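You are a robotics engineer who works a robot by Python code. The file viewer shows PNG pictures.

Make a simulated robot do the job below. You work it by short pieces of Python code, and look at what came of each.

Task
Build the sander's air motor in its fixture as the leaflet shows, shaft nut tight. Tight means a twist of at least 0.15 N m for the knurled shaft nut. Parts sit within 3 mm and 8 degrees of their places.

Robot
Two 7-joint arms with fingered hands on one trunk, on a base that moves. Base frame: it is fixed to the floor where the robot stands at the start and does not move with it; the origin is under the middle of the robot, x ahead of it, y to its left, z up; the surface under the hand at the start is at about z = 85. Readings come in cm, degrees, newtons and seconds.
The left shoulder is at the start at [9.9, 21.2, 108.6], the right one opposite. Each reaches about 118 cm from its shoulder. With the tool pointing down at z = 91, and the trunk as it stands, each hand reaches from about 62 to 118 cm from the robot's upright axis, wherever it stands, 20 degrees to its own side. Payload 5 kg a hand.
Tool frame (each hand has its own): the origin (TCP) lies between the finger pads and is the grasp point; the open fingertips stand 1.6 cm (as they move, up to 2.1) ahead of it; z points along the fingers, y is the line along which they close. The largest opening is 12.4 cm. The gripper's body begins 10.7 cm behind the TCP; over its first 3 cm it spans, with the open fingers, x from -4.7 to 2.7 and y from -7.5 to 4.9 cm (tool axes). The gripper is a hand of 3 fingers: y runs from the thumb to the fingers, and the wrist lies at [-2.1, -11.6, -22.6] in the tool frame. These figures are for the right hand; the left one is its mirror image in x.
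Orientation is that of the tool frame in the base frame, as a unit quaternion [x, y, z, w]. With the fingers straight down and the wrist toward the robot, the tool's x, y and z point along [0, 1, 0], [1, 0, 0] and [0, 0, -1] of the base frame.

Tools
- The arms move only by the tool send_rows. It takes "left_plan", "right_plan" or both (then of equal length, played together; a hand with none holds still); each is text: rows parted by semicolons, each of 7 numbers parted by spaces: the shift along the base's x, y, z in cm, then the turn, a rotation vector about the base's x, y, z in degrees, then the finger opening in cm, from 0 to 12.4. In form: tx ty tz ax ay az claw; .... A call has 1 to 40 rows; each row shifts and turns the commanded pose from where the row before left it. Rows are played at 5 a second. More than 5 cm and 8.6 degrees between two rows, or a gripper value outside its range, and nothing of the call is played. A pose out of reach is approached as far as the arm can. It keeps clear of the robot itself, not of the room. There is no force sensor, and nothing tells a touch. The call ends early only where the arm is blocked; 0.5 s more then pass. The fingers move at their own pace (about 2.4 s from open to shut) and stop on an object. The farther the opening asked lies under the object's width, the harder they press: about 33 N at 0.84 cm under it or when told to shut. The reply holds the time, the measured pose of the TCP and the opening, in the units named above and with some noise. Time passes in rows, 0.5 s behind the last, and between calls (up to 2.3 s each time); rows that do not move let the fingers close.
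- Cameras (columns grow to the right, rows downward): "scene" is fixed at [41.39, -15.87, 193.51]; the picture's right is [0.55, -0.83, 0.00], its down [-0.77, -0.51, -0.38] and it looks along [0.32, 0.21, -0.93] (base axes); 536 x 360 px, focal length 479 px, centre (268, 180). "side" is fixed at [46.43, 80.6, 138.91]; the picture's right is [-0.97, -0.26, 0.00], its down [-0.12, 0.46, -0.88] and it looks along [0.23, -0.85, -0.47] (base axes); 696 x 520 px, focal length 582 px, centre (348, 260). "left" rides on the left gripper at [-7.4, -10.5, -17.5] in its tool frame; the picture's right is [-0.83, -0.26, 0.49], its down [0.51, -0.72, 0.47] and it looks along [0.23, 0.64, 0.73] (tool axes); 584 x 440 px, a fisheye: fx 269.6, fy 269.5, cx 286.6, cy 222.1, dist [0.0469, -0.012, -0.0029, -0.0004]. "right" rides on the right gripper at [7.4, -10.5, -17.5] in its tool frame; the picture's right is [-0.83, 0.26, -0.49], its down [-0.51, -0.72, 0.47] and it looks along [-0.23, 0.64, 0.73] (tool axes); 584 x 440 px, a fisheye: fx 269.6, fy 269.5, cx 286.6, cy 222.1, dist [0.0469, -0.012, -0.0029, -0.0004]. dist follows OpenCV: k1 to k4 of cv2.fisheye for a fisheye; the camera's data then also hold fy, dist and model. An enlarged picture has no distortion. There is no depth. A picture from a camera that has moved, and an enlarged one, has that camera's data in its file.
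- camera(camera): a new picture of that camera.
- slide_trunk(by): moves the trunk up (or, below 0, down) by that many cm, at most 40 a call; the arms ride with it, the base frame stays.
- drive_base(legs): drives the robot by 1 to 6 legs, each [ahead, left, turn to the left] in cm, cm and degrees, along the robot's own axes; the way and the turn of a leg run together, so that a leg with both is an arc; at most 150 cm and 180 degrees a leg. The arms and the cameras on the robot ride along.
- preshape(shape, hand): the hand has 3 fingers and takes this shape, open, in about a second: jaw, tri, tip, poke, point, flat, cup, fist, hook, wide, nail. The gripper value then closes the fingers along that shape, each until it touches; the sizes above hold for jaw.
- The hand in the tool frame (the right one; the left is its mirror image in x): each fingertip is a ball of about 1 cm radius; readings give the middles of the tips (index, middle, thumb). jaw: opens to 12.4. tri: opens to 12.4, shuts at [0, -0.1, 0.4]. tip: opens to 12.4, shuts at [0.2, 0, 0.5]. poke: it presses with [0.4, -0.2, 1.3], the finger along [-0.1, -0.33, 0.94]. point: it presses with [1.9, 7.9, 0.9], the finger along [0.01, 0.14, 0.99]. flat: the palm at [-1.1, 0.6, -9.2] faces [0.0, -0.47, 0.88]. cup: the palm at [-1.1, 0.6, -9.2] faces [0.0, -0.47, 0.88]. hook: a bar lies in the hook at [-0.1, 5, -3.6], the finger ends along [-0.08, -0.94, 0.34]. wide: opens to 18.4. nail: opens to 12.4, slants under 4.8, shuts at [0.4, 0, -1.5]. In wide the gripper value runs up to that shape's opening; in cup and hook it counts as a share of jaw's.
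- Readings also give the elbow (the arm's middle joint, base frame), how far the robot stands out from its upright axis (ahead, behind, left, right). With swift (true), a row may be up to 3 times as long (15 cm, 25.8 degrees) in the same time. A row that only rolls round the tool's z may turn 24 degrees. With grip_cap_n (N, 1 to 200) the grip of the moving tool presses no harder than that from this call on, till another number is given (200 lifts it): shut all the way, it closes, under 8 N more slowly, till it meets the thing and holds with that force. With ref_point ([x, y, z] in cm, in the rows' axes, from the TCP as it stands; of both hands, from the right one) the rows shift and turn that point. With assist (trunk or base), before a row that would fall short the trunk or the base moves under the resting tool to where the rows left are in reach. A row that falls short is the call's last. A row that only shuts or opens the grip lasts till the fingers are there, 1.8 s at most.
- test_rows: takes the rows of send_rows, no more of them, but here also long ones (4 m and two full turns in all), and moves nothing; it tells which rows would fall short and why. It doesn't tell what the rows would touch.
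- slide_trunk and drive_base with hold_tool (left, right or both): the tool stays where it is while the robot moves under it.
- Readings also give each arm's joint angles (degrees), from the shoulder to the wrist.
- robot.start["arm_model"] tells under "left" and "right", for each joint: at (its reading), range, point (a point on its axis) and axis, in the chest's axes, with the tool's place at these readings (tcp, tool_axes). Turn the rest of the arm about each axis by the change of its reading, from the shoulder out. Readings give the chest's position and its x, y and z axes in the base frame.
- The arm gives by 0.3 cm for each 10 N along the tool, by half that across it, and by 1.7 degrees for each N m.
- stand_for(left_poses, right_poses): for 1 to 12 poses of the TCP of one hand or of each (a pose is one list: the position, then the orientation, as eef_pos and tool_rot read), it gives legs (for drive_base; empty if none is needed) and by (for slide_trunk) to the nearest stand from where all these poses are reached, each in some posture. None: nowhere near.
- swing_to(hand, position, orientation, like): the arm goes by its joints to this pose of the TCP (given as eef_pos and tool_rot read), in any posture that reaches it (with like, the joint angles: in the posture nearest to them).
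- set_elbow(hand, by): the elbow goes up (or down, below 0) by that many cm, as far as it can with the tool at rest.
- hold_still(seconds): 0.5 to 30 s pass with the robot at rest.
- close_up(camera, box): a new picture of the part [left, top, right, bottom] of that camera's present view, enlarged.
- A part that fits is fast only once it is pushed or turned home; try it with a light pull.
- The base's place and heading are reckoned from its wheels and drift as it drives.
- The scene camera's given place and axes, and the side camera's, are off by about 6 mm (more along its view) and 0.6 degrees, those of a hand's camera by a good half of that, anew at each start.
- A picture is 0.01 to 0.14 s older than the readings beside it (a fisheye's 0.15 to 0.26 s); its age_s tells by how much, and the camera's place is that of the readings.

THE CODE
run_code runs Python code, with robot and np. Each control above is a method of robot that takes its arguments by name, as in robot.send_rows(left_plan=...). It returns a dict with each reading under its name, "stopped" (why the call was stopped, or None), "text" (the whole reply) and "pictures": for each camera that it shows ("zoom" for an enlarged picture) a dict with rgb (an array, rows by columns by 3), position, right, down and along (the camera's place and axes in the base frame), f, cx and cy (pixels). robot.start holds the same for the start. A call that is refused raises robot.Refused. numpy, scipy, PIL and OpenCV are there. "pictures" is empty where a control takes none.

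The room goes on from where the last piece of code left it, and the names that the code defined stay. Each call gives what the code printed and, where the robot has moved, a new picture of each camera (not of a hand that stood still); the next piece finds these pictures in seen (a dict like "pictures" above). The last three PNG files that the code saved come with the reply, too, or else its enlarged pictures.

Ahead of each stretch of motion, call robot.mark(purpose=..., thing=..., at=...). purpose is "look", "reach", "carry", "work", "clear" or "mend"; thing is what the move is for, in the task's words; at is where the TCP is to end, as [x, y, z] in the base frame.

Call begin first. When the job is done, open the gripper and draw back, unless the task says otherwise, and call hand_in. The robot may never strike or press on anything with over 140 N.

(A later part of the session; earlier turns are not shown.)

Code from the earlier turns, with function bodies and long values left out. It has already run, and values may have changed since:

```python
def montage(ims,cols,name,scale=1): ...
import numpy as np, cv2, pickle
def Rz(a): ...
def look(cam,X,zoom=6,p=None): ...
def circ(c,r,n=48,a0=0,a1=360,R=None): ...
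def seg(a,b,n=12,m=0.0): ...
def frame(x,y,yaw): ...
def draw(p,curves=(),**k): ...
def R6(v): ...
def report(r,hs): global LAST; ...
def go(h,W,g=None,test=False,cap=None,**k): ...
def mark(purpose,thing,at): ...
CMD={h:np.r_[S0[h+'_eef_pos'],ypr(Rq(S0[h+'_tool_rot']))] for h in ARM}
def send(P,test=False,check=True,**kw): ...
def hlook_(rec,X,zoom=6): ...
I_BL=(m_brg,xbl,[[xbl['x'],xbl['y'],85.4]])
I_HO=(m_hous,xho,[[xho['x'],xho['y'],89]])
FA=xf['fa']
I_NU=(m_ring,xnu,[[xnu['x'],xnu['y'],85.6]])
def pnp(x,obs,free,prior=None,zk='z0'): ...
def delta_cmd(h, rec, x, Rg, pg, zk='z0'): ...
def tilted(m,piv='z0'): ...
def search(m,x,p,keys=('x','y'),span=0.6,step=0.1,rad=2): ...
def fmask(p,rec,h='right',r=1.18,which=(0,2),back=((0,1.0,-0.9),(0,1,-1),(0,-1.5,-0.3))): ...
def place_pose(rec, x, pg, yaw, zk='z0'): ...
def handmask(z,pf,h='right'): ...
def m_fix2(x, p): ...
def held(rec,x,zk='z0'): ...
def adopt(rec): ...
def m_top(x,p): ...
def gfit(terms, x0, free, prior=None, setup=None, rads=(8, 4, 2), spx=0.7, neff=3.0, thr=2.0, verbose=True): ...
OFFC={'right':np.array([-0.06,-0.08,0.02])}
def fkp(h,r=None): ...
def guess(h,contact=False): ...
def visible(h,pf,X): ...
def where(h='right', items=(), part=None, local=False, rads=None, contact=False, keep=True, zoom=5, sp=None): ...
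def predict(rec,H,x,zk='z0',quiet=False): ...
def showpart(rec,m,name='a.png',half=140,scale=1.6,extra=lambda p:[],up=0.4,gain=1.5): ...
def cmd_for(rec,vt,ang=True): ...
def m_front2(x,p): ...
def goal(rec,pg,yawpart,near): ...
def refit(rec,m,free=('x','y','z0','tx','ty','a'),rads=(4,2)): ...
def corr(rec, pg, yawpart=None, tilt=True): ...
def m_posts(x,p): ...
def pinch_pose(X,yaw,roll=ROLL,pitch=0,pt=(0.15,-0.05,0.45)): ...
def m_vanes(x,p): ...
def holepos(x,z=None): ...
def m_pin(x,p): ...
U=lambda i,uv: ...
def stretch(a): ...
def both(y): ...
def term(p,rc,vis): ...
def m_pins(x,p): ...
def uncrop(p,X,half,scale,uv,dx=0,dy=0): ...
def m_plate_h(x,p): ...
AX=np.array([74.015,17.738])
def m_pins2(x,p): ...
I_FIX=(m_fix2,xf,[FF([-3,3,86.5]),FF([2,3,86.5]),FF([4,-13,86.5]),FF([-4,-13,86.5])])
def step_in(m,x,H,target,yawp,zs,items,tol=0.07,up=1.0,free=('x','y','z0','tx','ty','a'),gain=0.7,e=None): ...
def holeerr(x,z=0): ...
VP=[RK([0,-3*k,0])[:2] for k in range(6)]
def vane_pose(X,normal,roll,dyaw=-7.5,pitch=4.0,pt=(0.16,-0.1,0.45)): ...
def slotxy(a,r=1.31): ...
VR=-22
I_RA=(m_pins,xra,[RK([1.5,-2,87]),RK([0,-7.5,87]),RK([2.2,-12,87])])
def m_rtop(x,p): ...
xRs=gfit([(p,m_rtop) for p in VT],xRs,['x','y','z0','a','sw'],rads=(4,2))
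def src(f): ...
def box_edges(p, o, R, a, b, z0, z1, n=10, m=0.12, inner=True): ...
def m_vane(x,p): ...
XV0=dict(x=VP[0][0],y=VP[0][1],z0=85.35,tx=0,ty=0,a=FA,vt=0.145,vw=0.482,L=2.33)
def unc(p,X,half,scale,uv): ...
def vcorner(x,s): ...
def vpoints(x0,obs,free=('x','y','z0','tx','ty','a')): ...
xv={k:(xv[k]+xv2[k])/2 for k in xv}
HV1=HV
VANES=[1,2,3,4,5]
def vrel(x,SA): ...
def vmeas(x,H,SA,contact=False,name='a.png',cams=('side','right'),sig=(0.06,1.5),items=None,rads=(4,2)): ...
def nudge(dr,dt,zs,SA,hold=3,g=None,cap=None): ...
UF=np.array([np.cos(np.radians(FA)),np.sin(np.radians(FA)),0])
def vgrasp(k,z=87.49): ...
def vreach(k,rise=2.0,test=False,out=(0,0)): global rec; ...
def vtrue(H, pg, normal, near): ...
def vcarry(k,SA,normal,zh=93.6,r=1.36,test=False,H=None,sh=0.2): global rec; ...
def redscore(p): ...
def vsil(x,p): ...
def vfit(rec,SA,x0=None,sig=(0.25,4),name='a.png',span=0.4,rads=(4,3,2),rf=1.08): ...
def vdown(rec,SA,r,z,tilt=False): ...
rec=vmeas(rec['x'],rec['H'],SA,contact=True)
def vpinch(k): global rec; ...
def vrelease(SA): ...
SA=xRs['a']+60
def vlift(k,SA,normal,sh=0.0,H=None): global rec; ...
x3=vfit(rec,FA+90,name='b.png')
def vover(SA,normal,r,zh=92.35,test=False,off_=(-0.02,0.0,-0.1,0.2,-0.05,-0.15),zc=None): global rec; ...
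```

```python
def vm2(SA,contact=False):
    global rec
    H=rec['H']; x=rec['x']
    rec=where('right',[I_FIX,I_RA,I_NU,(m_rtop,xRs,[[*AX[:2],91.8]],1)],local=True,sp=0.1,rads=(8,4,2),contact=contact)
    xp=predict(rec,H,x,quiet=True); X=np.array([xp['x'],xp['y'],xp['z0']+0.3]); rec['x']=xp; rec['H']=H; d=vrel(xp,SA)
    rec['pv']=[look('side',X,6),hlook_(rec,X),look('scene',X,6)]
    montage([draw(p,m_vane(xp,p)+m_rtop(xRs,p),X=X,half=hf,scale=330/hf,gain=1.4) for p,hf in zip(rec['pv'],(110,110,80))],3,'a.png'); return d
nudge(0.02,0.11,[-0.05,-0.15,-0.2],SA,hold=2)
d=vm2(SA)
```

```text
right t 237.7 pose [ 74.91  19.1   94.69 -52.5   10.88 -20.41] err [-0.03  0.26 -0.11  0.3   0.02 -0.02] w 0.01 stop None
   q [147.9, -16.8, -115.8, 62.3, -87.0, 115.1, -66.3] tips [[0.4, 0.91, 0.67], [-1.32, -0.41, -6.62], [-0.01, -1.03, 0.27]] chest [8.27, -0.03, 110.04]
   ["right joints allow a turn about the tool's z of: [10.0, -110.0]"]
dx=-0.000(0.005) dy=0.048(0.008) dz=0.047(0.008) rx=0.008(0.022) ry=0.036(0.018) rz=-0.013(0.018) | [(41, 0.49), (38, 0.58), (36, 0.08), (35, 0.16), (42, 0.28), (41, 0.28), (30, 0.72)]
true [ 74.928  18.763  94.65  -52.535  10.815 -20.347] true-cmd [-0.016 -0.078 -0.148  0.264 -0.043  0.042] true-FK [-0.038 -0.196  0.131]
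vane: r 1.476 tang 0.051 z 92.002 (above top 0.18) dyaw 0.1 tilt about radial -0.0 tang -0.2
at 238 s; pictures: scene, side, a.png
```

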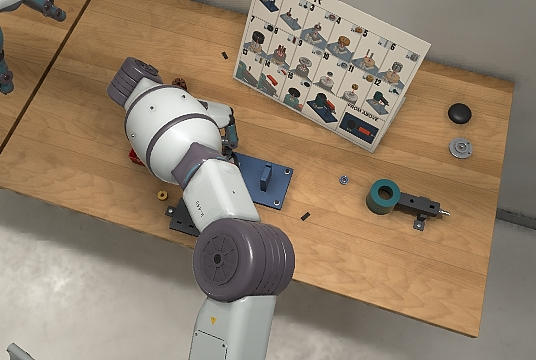

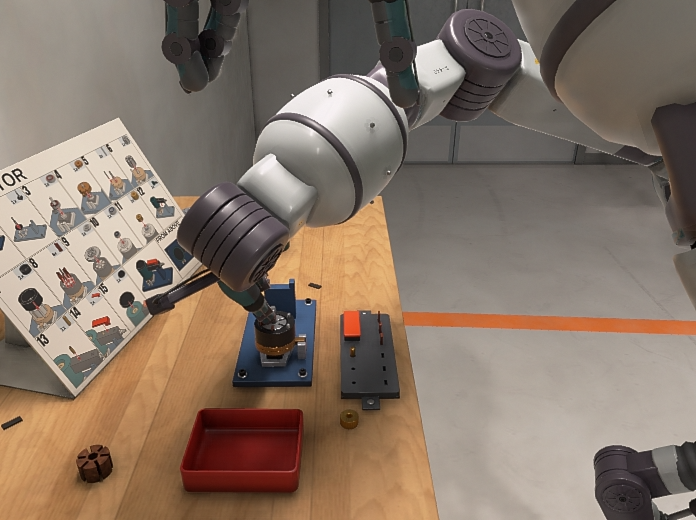

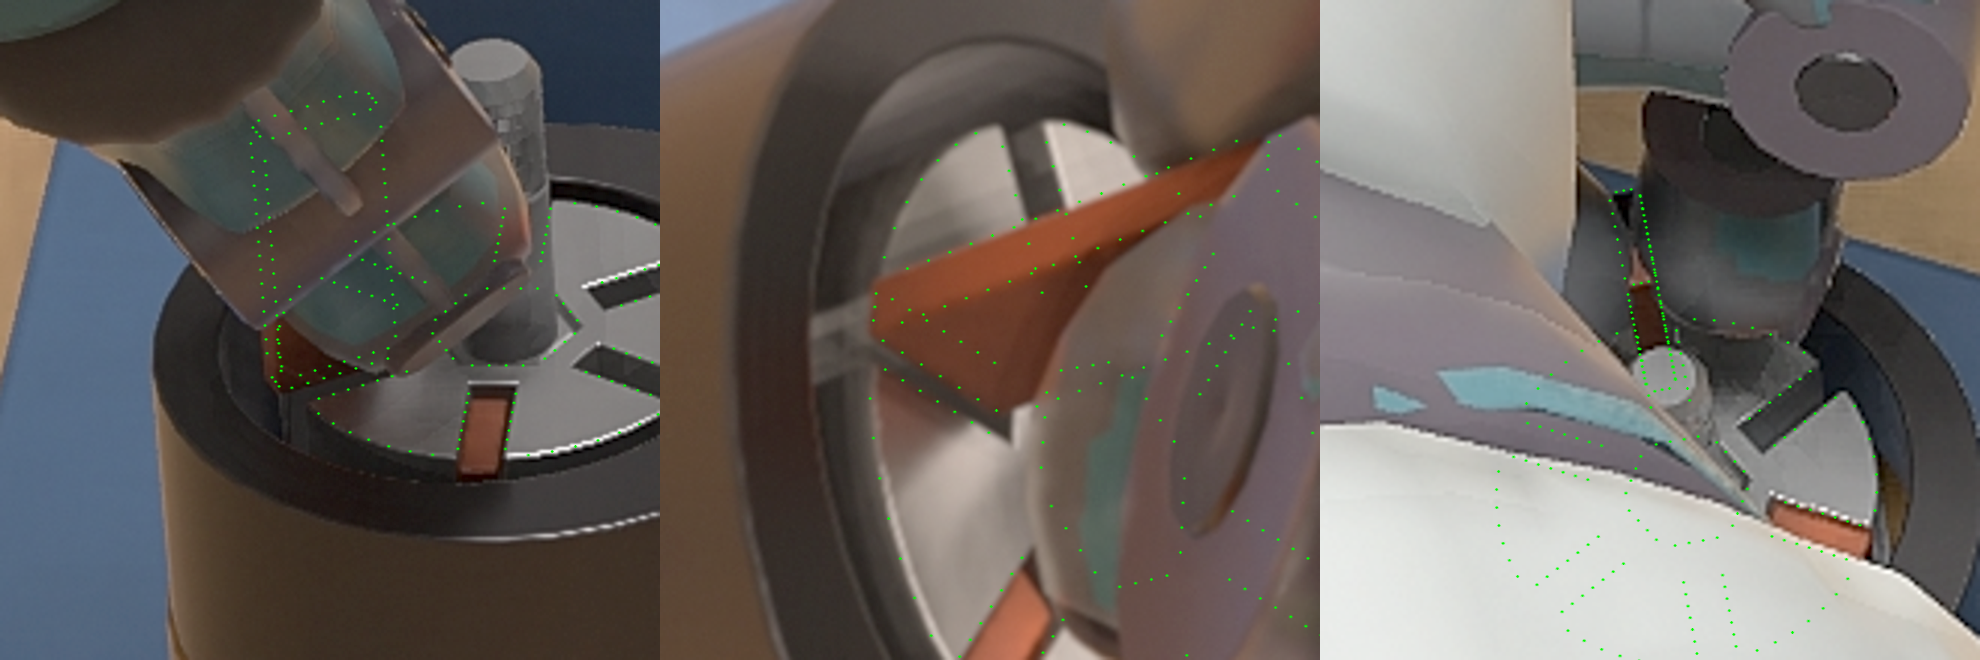

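```python
nudge(0.0,-0.03,[-0.08,-0.2,-0.32],SA,hold=2)
d=vm2(SA,True)
```

```text
right t 238.8 pose [ 74.97  18.92  94.28 -52.5   10.88 -20.41] err [ 0.    0.1  -0.2   0.3   0.02 -0.02] w 0.01 stop None
   q [147.7, -16.7, -115.9, 62.4, -87.1, 114.9, -66.1] tips [[0.4, 0.91, 0.67], [-1.32, -0.41, -6.62], [-0.01, -1.03, 0.27]] chest [8.27, -0.03, 110.04]
   ["right joints allow a turn about the tool's z of: [10.0, -110.0]"]
dx=-0.035(0.005) dy=0.005(0.009) dz=-0.080(0.008) rx=-0.019(0.023) ry=-0.017(0.020) rz=-0.055(0.020) | [(41, 0.61), (37, 0.52), (37, 0.19), (43, 0.17), (41, 0.22), (22, 0.45)]
true [ 74.981  18.678  94.282 -52.502  10.808 -20.334] true-cmd [ 0.015 -0.142 -0.196  0.297 -0.05   0.055] true-FK [-0.073 -0.191  0.05 ]
vane: r 1.453 tang -0.046 z 91.634 (above top -0.19) dyaw 0.1 tilt about radial -0.0 tang -0.2
at 239 s; pictures: scene, right, side, a.png
```

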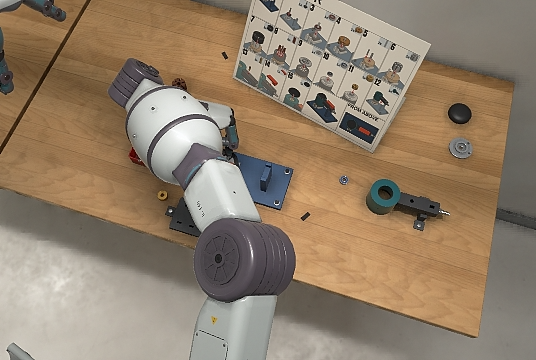

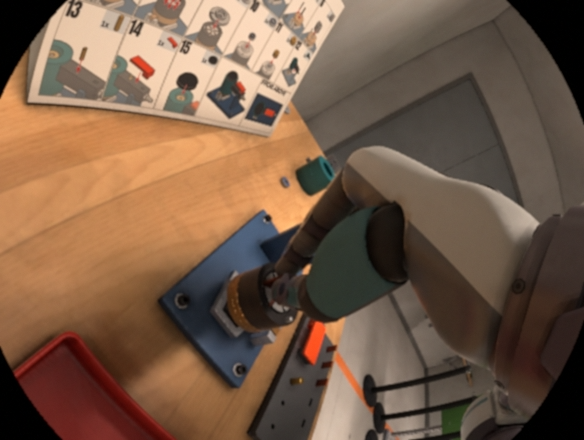

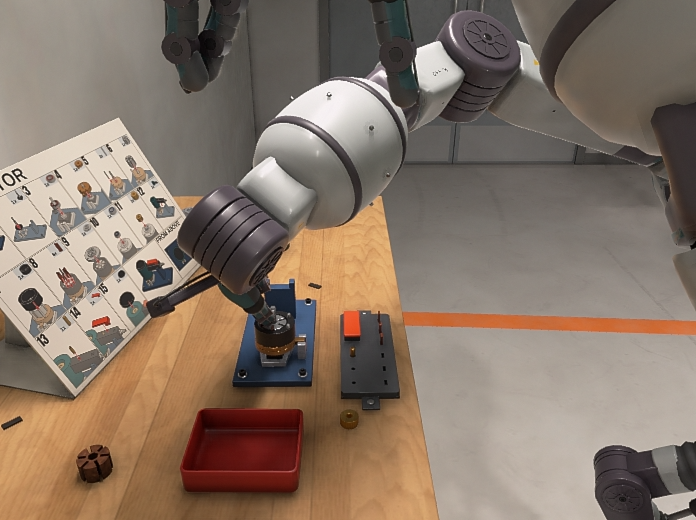

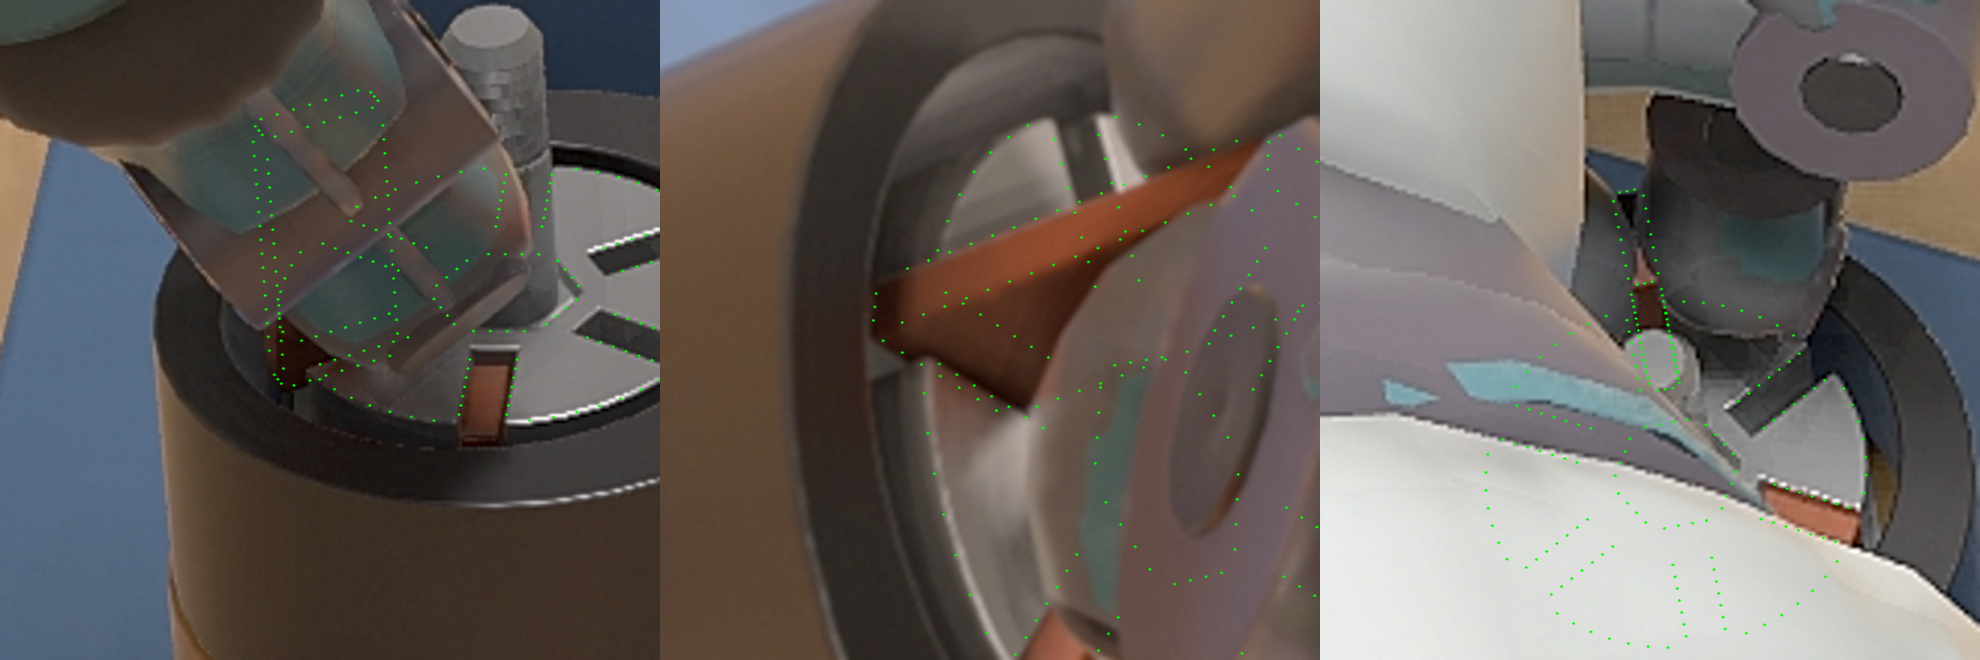

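```python
nudge(0.0,0.0,[-0.15,-0.35,-0.5],SA,hold=1)
vrelease(SA)
```

```text
right t 239.7 pose [ 75.05  18.92  93.83 -52.5   10.88 -20.41] err [ 0.08  0.1  -0.15  0.3   0.02 -0.02] w 0.01 stop None
   q [147.3, -16.8, -116.0, 62.4, -87.2, 114.7, -65.8] tips [[0.4, 0.91, 0.67], [-1.32, -0.41, -6.62], [-0.01, -1.03, 0.27]] chest [8.26, -0.03, 110.04]
   ["right joints allow a turn about the tool's z of: [10.0, -110.0]"]
right t 241.8 pose [ 75.17  18.97  93.97 -52.5   10.88 -20.41] err [ 0.2   0.15 -0.21  0.3   0.02 -0.02] w 0.85 stop None
   q [147.5, -16.8, -116.0, 62.2, -87.3, 114.8, -66.1] tips [[0.21, 1.5, 0.57], [-1.31, -0.45, -5.73], [-0.03, -1.65, 0.37]] chest [8.26, -0.03, 110.04]
   ["right joints allow a turn about the tool's z of: [10.0, -110.0]"]
at 242 s; pictures: scene, right, side, a.png
```

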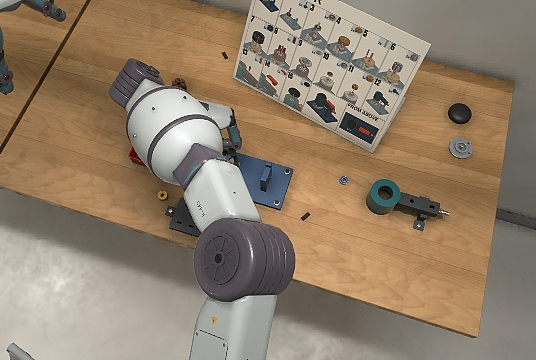

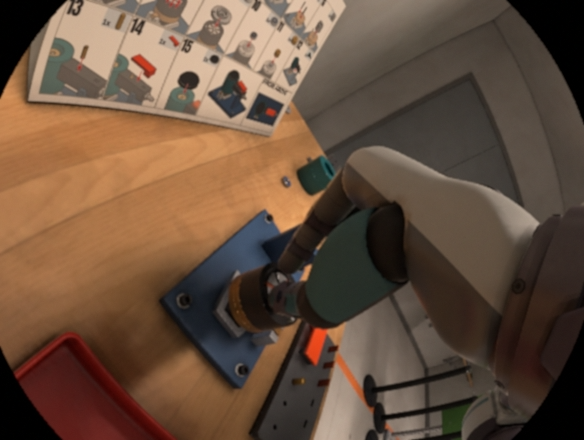

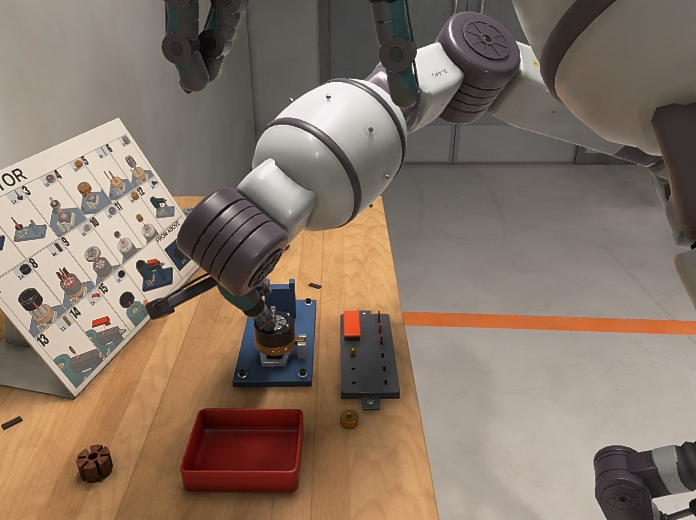

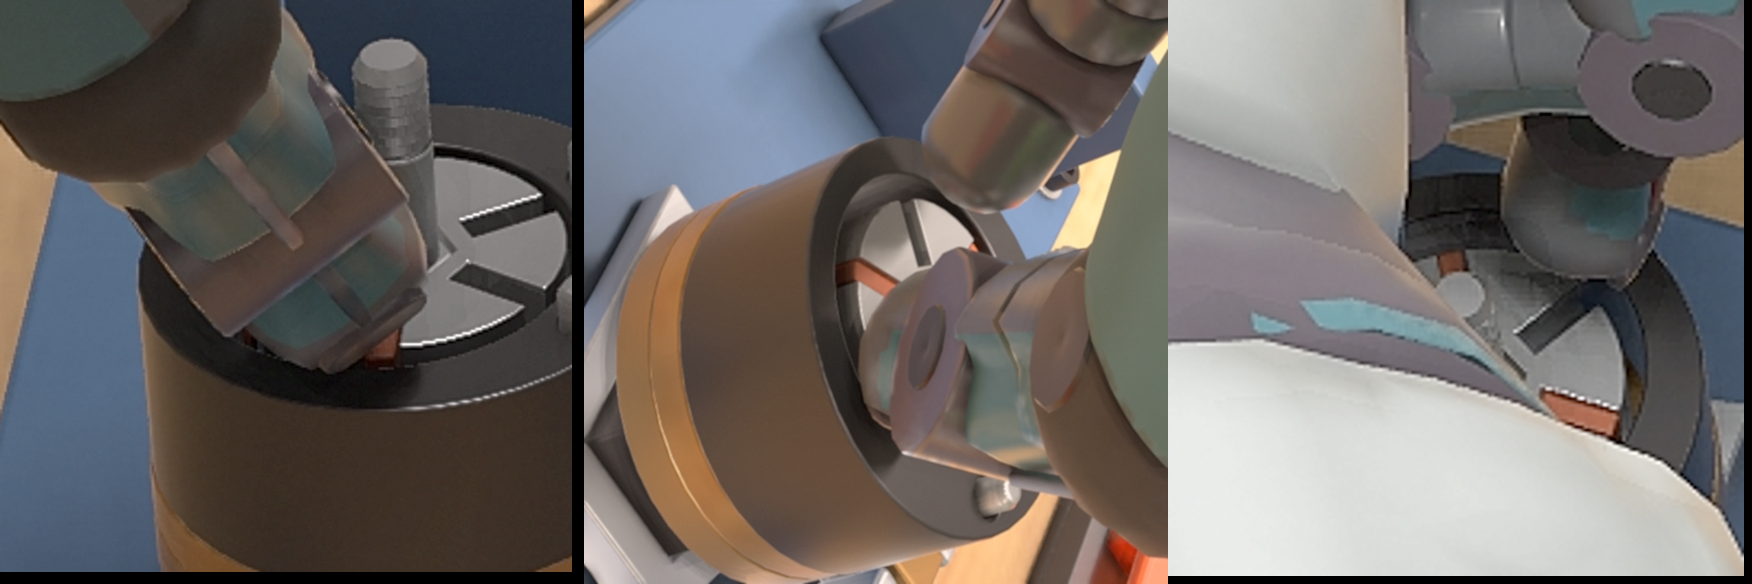

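```python
HV3=rec['H']
VB=np.array([-UF[1],UF[0],0]); BIAS=-0.05
def vgrasp(k,z=87.49):
    v=vane_pose([*VP[k],z],FA,VR); v[:3]+=0.03*UF+BIAS*VB; return v
def vreach(k,rise=2.0,test=False,out=(0,0)):
    global rec
    vt=vgrasp(k,87.8); c=vt-np.array([0.07,-0.08,-0.16,0.2,0,0]); c0=CMD['right'].copy()
    w1=c0+[out[0],out[1],rise,0,0,0]; w2=c+[0,0,4.5,0,0,0]; wm=w1+0.3*(w2-w1); wm[2]=w1[2]
    if test: return go('right',[w1,wm,w2,c],g=1.2,v=3.0,rc=[1.2,3,3.0],test=True)
    mark('reach','vane',vgrasp(k)); go('right',[w1,wm,w2,c],g=1.2,v=3.0,rc=[1.2,3,3.0],hold=4)
    OFFC['right']=np.array([0.07,-0.08,-0.16])
    rec=where('right',[I_RA,I_NU,I_FIX],local=True,sp=0.12,rads=(12,6,3,2))
    T=np.array(LAST['right_fingertips'])[[0,2]]@rec['RT'].T+rec['p']; print((T-np.r_[VP[k],0])@Rz(FA))
    X=[*VP[k],87.3]; pa=look('side',X,6); pb=hlook_(rec,X); xk=dict(XV0,x=VP[k][0],y=VP[k][1],lo=1.0)
    montage([draw(p,m_vane(xk,p),X=X,half=200,scale=1.6,gain=1.4) for p in (pa,pb)],2,'a.png')
vreach(3,rise=3.0,out=(0.1,0.2))
```

```text
right t 245.6 pose [ 59.77  11.25  88.18   8.51   3.82 -21.88] err [ 0.13  0.22 -0.26  0.13 -0.18  0.12] w 0.91 stop None
   q [146.6, 8.7, -106.3, 121.2, -115.4, 96.7, -82.8] tips [[0.2, 1.55, 0.6], [-1.31, -0.45, -5.73], [-0.03, -1.65, 0.37]] chest [8.26, -0.01, 109.79]
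   ["right joints allow a turn about the tool's z of: [280.0, -70.0]"]
dx=0.069(0.010) dy=0.060(0.005) dz=0.030(0.010) rx=-0.036(0.031) ry=-0.008(0.023) rz=0.035(0.026) | [(20, 0.34), (10, 0.1), (65, 0.68), (67, 0.31), (69, 0.28)]
true [ 59.774  11.017  88.3     8.487   3.837 -21.896] true-cmd [ 0.134 -0.015 -0.143  0.104 -0.163  0.104] true-FK [ 0.003 -0.14   0.101]
[[ 1.748 -0.242 87.774]
 [-1.453  0.057 87.858]]
at 246 s; pictures: scene, right, side, a.png
```

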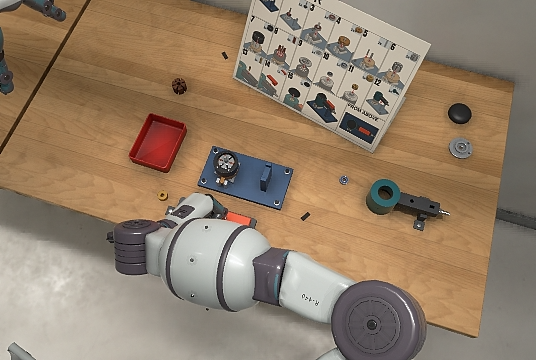

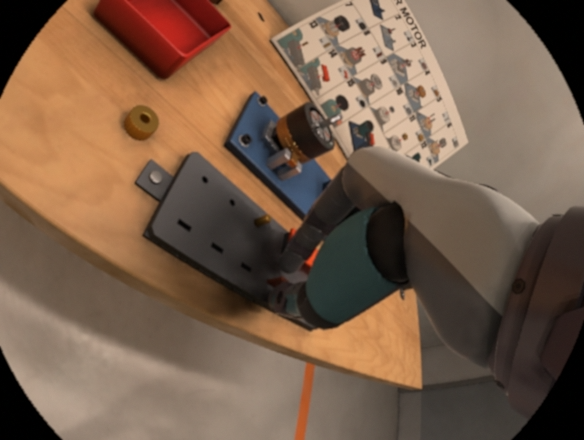

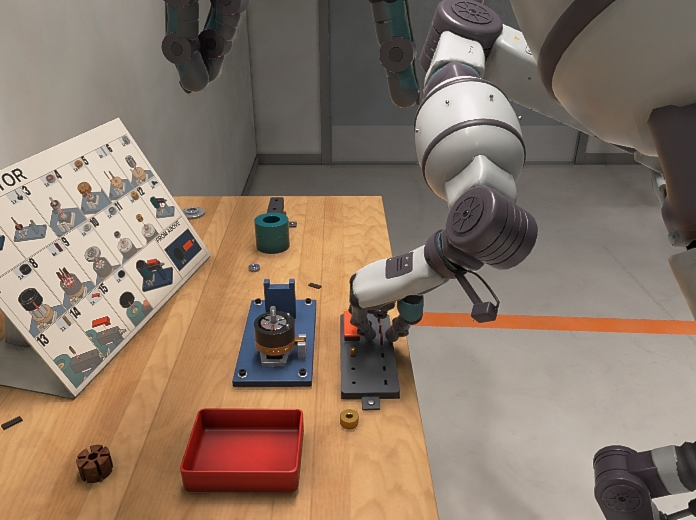

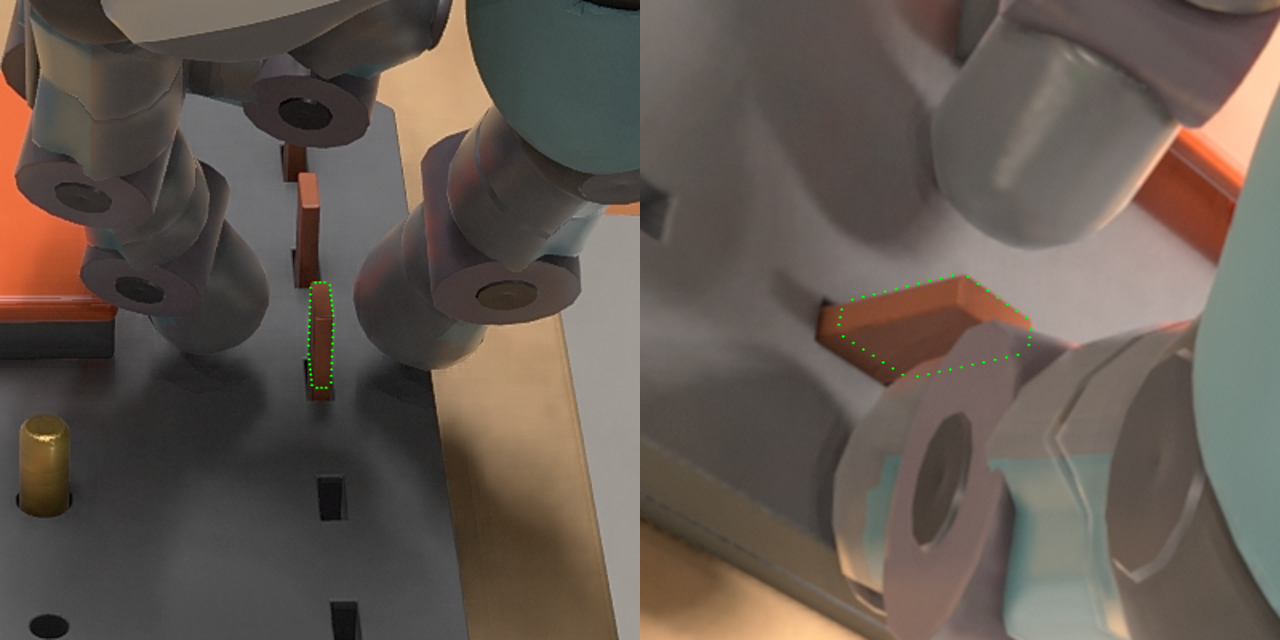

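```python
vpinch(3)
```

```text
right t 247.1 pose [ 59.69  11.06  88.06   8.51   3.82 -21.88] err [ 0.08  0.06 -0.09  0.13 -0.18  0.12] w 0.03 stop None
   q [146.5, 8.7, -106.5, 121.4, -115.6, 96.8, -82.6] tips [[0.31, 0.75, 0.57], [-1.33, -0.31, -6.41], [-0.06, -1.17, 0.42]] chest [8.26, -0.01, 109.79]
   ["right joints allow a turn about the tool's z of: [280.0, -70.0]"]
dx=0.003(0.010) dy=0.076(0.005) dz=-0.018(0.010) rx=0.031(0.031) ry=0.059(0.023) rz=-0.008(0.025) | [(20, 0.42), (9, 0.17), (67, 0.82), (65, 0.3), (71, 0.26)]
true [ 59.705  10.96   88.077   8.5     3.856 -22.044] true-cmd [ 0.097 -0.039 -0.07   0.116 -0.144 -0.044] true-FK [ 0.006 -0.064  0.083]
[[ 0.89  -0.061 87.484]
 [-1.065 -0.09  87.632]]
at 247 s; pictures: scene, right, side, a.png
```

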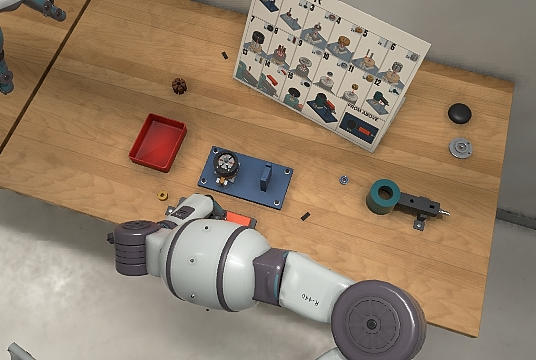

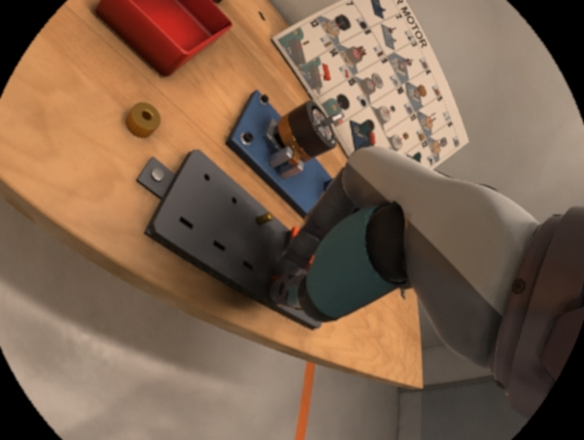

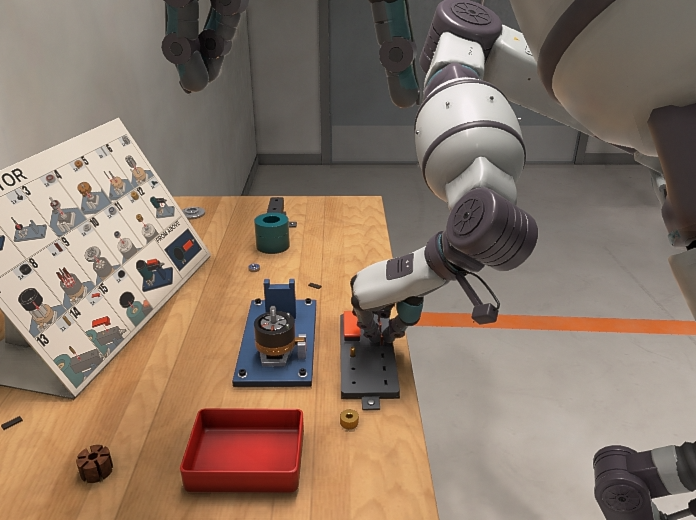

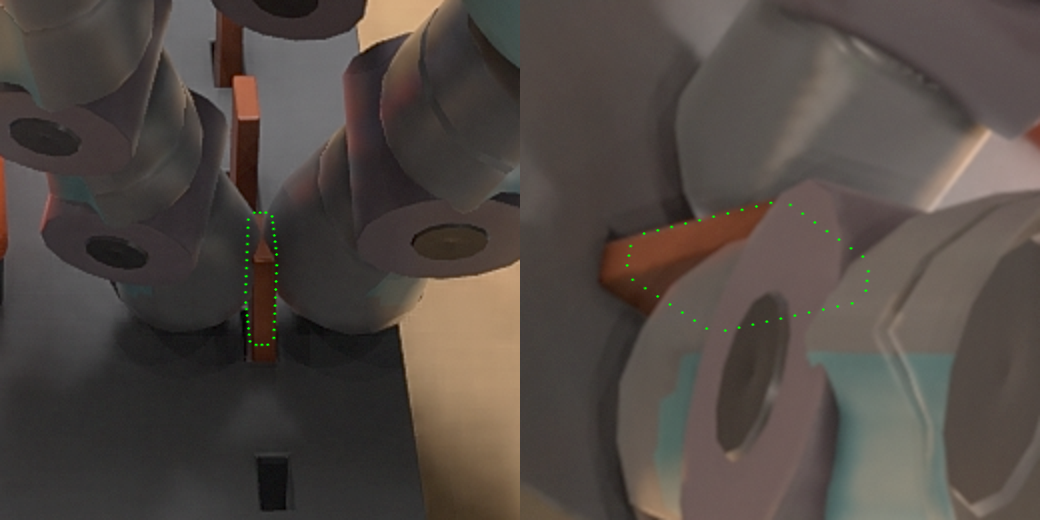

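```python
SA=xRs['a']+240
vlift(3,SA,SA-270,H=HV3)
x4=vfit(rec,FA+90,name='b.png')
montage([draw(p,m_vane(x4,p),X=rec['X'],half=100,scale=3.5,gain=1.4) for p in rec['pv']],2,'a.png')
# room in the tight slots
pa=look('side',[74,17.7,91.8],6); pb=look('scene',[74,17.7,91.8],6)
```

```text
right t 249.4 pose [ 59.64  11.05  91.61   8.51   3.82 -21.88] err [ 0.03  0.05 -0.24  0.13 -0.18  0.12] w 0.03 stop None
   q [148.8, 9.6, -103.7, 121.0, -112.6, 97.5, -85.0] tips [[0.31, 0.75, 0.57], [-1.36, -0.46, -6.59], [-0.06, -1.17, 0.42]] chest [8.27, -0.01, 109.79]
   ["right joints allow a turn about the tool's z of: [280.0, -70.0]"]
dx=-0.038(0.009) dy=0.022(0.006) dz=-0.076(0.011) rx=-0.016(0.030) ry=-0.001(0.024) rz=0.009(0.024) | [(17, 0.39), (14, 0.24), (23, 0.31), (66, 1.09), (63, 0.32), (65, 0.29), (14, 0.17)]
true [ 59.722  11.049  91.637   8.507   3.821 -21.914] true-cmd [ 0.114  0.05  -0.209  0.124 -0.179  0.086] true-FK [-0.058 -0.105 -0.008]
held part at [59.411 11.006 89.007] tilt -2.37 6.71 yaw 16.17
search (np.float64(0.04999999999999988), np.float64(5.551115123125783e-17)) 4415
x=59.485(0.011) y=11.056(0.017) z0=88.959(0.012) tx=-0.283(1.053) ty=4.257(0.841) a=16.024(0.648) | [(41, 0.45), (34, 0.62)]
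in hand [ 1.03  -0.411  2.449]
vane: r -2.384 tang 15.782 z 88.959 (above top -2.86) dyaw -0.1 tilt about radial 4.2 tang -0.9
at 249 s; pictures: scene, right, side, a.png
```

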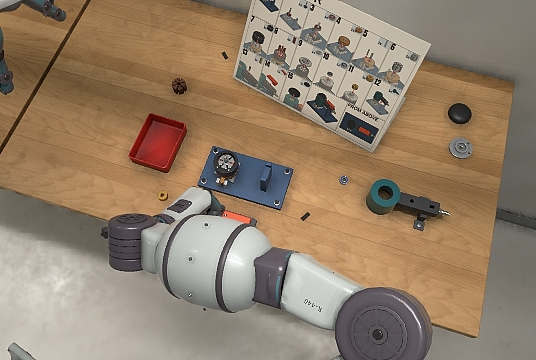

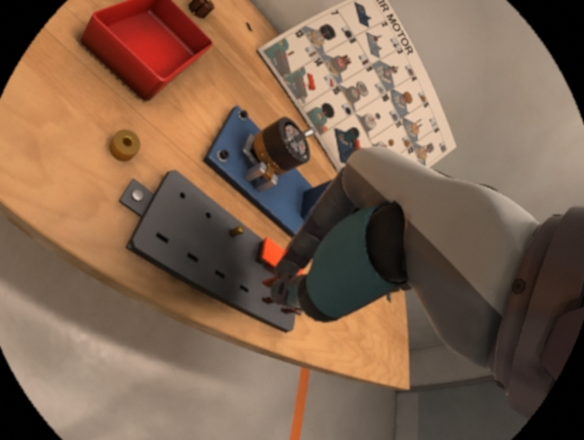

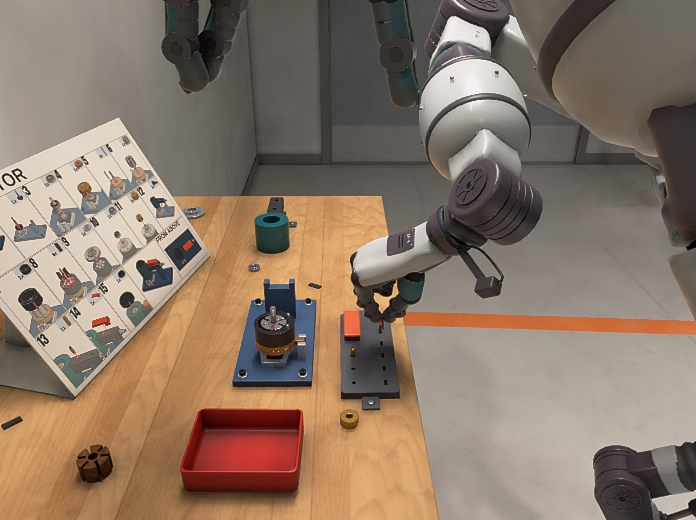

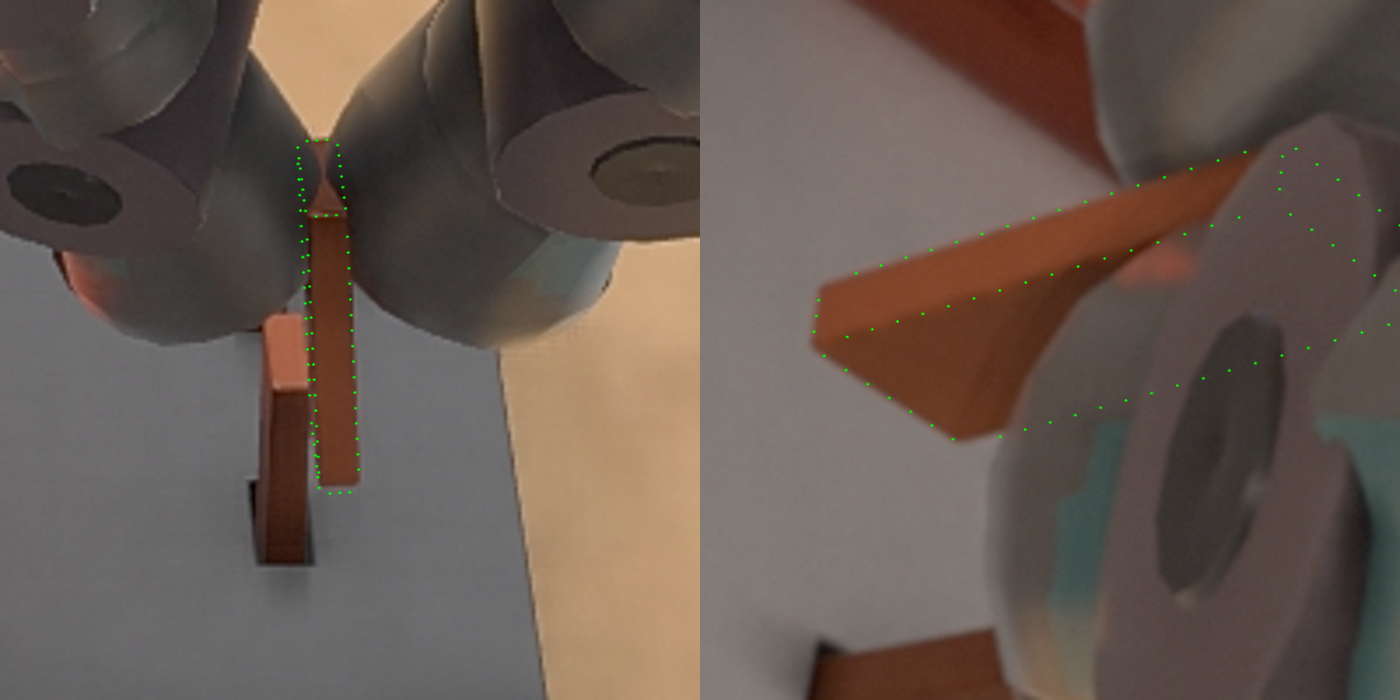

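```python
ks=['x','y','z0','tx','ty','a','L','vw','vt']
x4b=gfit([(p,m_vane) for p in rec['pv']],x4,ks,rads=(4,3,2),prior=lambda y:np.array([(y['L']-2.3)/0.05,(y['vw']-0.48)/0.02,(y['vt']-0.14)/0.01]))
pa=look('side',[74,17.7,91.8],6); pb=look('scene',[74,17.7,91.8],6)
def m_bore(x,p): return [circ(np.array([x['x'],x['y'],x['z']]),x['r'],72)]
xb=dict(x=74.17,y=17.78,z=91.84,r=2.1)
xb=gfit([(pa,m_bore),(pb,m_bore)],xb,['x','y','r'],rads=(4,3,2))
xr2=gfit([(pa,m_rtop),(pb,m_rtop)],xRs,['x','y','a','sw','r'],rads=(3,2))
for a in xr2['a']+np.array([180,240,0]):
    u=np.array([np.cos(np.radians(a)),np.sin(np.radians(a))]); e=np.array([xb['x']-xRs['x'],xb['y']-xRs['y']]); print(a,e@u+np.sqrt(xb['r']**2-e@e+(e@u)**2))
ex=[]
for a in xr2['a']+np.array([180,240,0]):
    F=frame(xRs['x'],xRs['y'],a); ex+=[seg(F([0.78,-0.18,91.82]),F([0.78,0.18,91.82]),4)]
montage([draw(pa,m_bore(xb,pa)+m_rtop(xr2,pa)+ex,X=[74,17.7,91.8],half=130,scale=3.8,gain=1.6),draw(pb,m_bore(xb,pb)+m_rtop(xr2,pb)+ex,X=[74,17.7,91.8],half=75,scale=6.6,gain=1.6)],2,'a.png')
```

```text
x=59.483(0.011) y=11.070(0.017) z0=88.956(0.013) tx=-0.058(1.058) ty=4.309(0.903) a=16.010(0.678) L=2.300(0.050) vw=0.468(0.011) vt=0.138(0.004) | [(41, 0.56), (35, 0.39)]
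x=74.123(0.010) y=17.866(0.012) r=2.110(0.008) | [(70, 0.23), (72, 0.39)]
x=73.994(0.003) y=17.726(0.003) a=-14.652(0.137) sw=0.187(0.003) r=1.796(0.004) | [(137, 0.26), (145, 0.17)]
165.3480461719961 2.011136340175028
225.3480461719961 1.9115683560988044
-14.65195382800392 2.194944024876645
at 249 s; pictures: a.png
```

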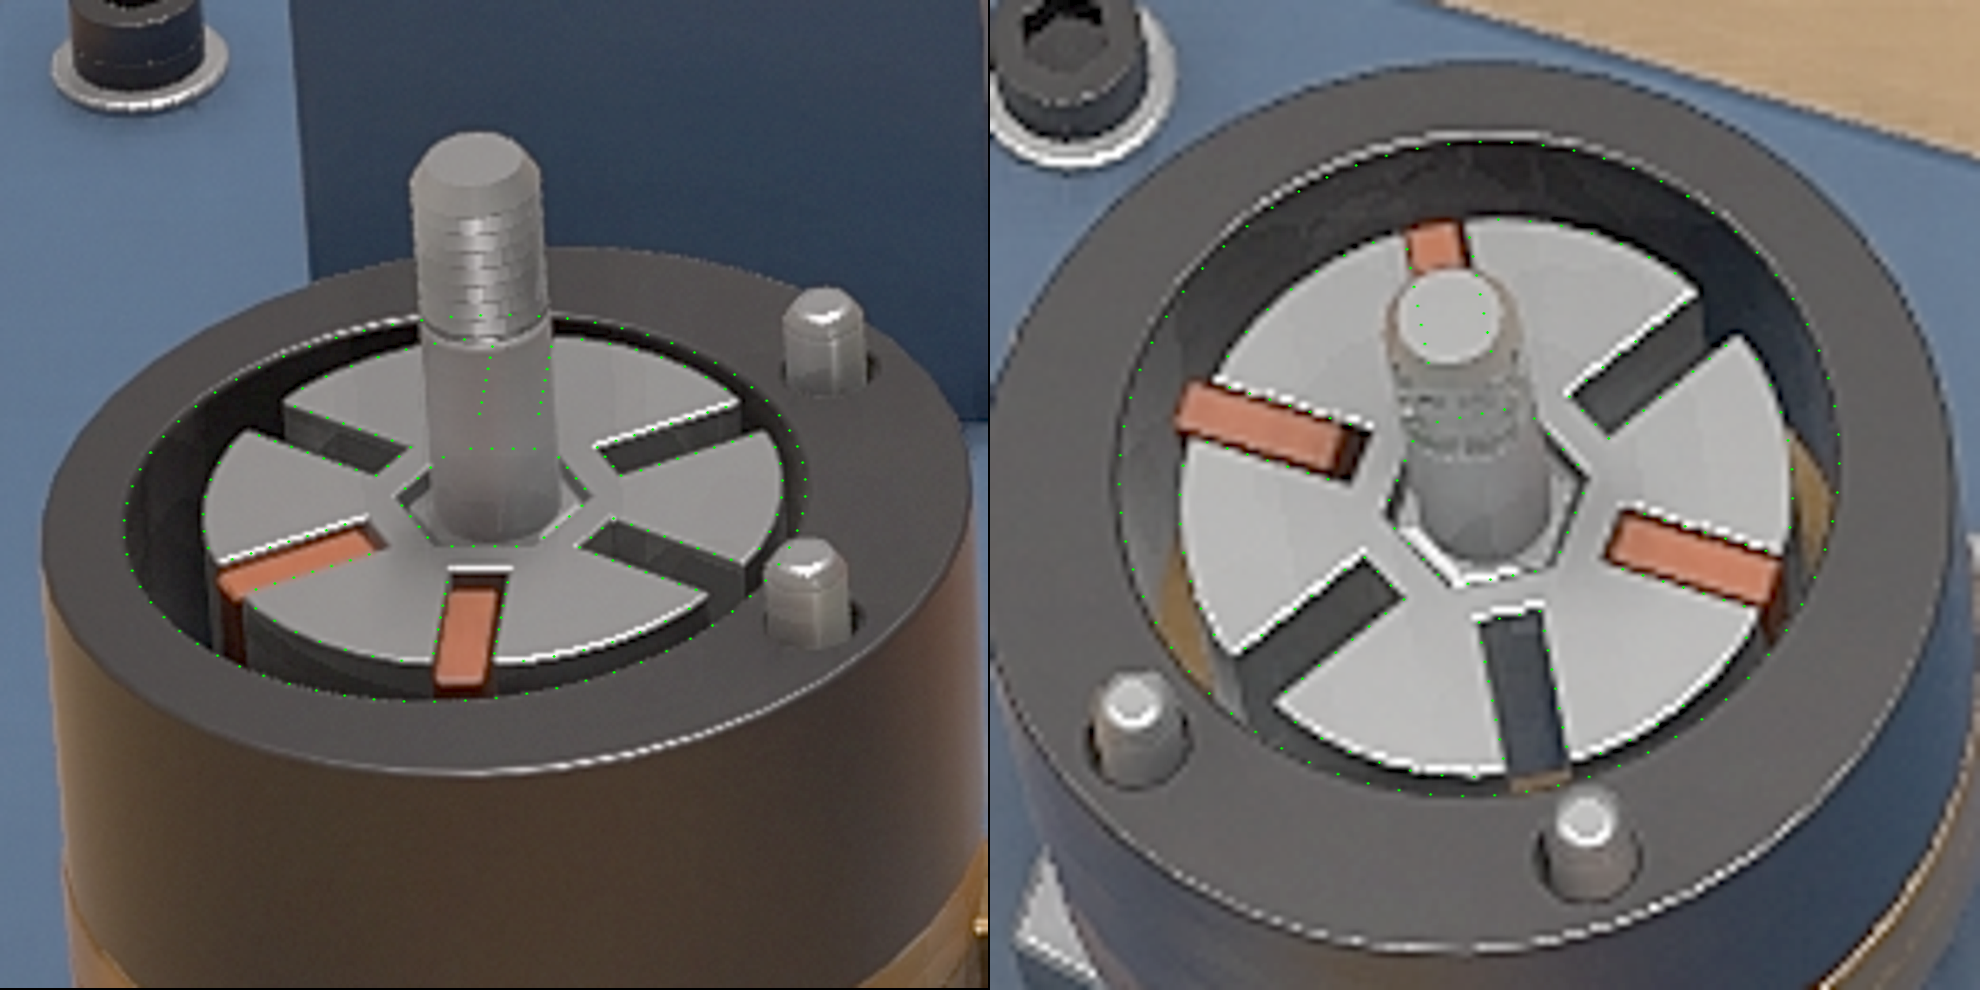

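```python
rec['x']=dict(x4b,L=2.31); rec['H']=held(rec,rec['x']); HV4=rec['H']; xv.update(L=2.31,vw=0.47,vt=0.138)
vover(SA,SA-270,1.34,zh=92.15,zc=94.2,off_=(0.02,-0.13,-0.19,0.28,-0.04,0.03))
```

```text
right t 253.3 pose [ 73.1   17.06  94.9  -52.03   8.07 -22.68] err [ 0.08  0.21 -0.13  0.46 -0.06 -0.15] w 0.03 stop None
   q [150.1, -13.6, -115.3, 67.5, -83.1, 114.9, -65.8] tips [[0.31, 0.75, 0.57], [-1.36, -0.46, -6.59], [-0.06, -1.17, 0.42]] chest [8.29, 0.06, 109.64]
   ["right joints allow a turn about the tool's z of: [20.0, -110.0]"]
dx=0.073(0.003) dy=-0.082(0.007) dz=0.029(0.006) rx=0.030(0.015) ry=0.001(0.025) rz=0.041(0.012) | [(40, 0.32), (27, 0.76), (39, 0.16), (40, 0.13), (20, 0.81), (126, 0.25), (169, 0.39), (131, 0.62)]
true [ 73.107  16.758  94.884 -52.13    8.106 -22.697] true-cmd [ 0.084 -0.095 -0.148  0.357 -0.024 -0.168] true-FK [ 0.029 -0.363 -0.   ]
held part at [73.102 16.796 92.192] tilt -0.13 0.15 yaw -44.72
vane: r 1.279 tang 0.020 z 92.192 (above top 0.37) dyaw 0.0 tilt about radial -0.0 tang -0.2
at 253 s; pictures: scene, right, side, a.png
```

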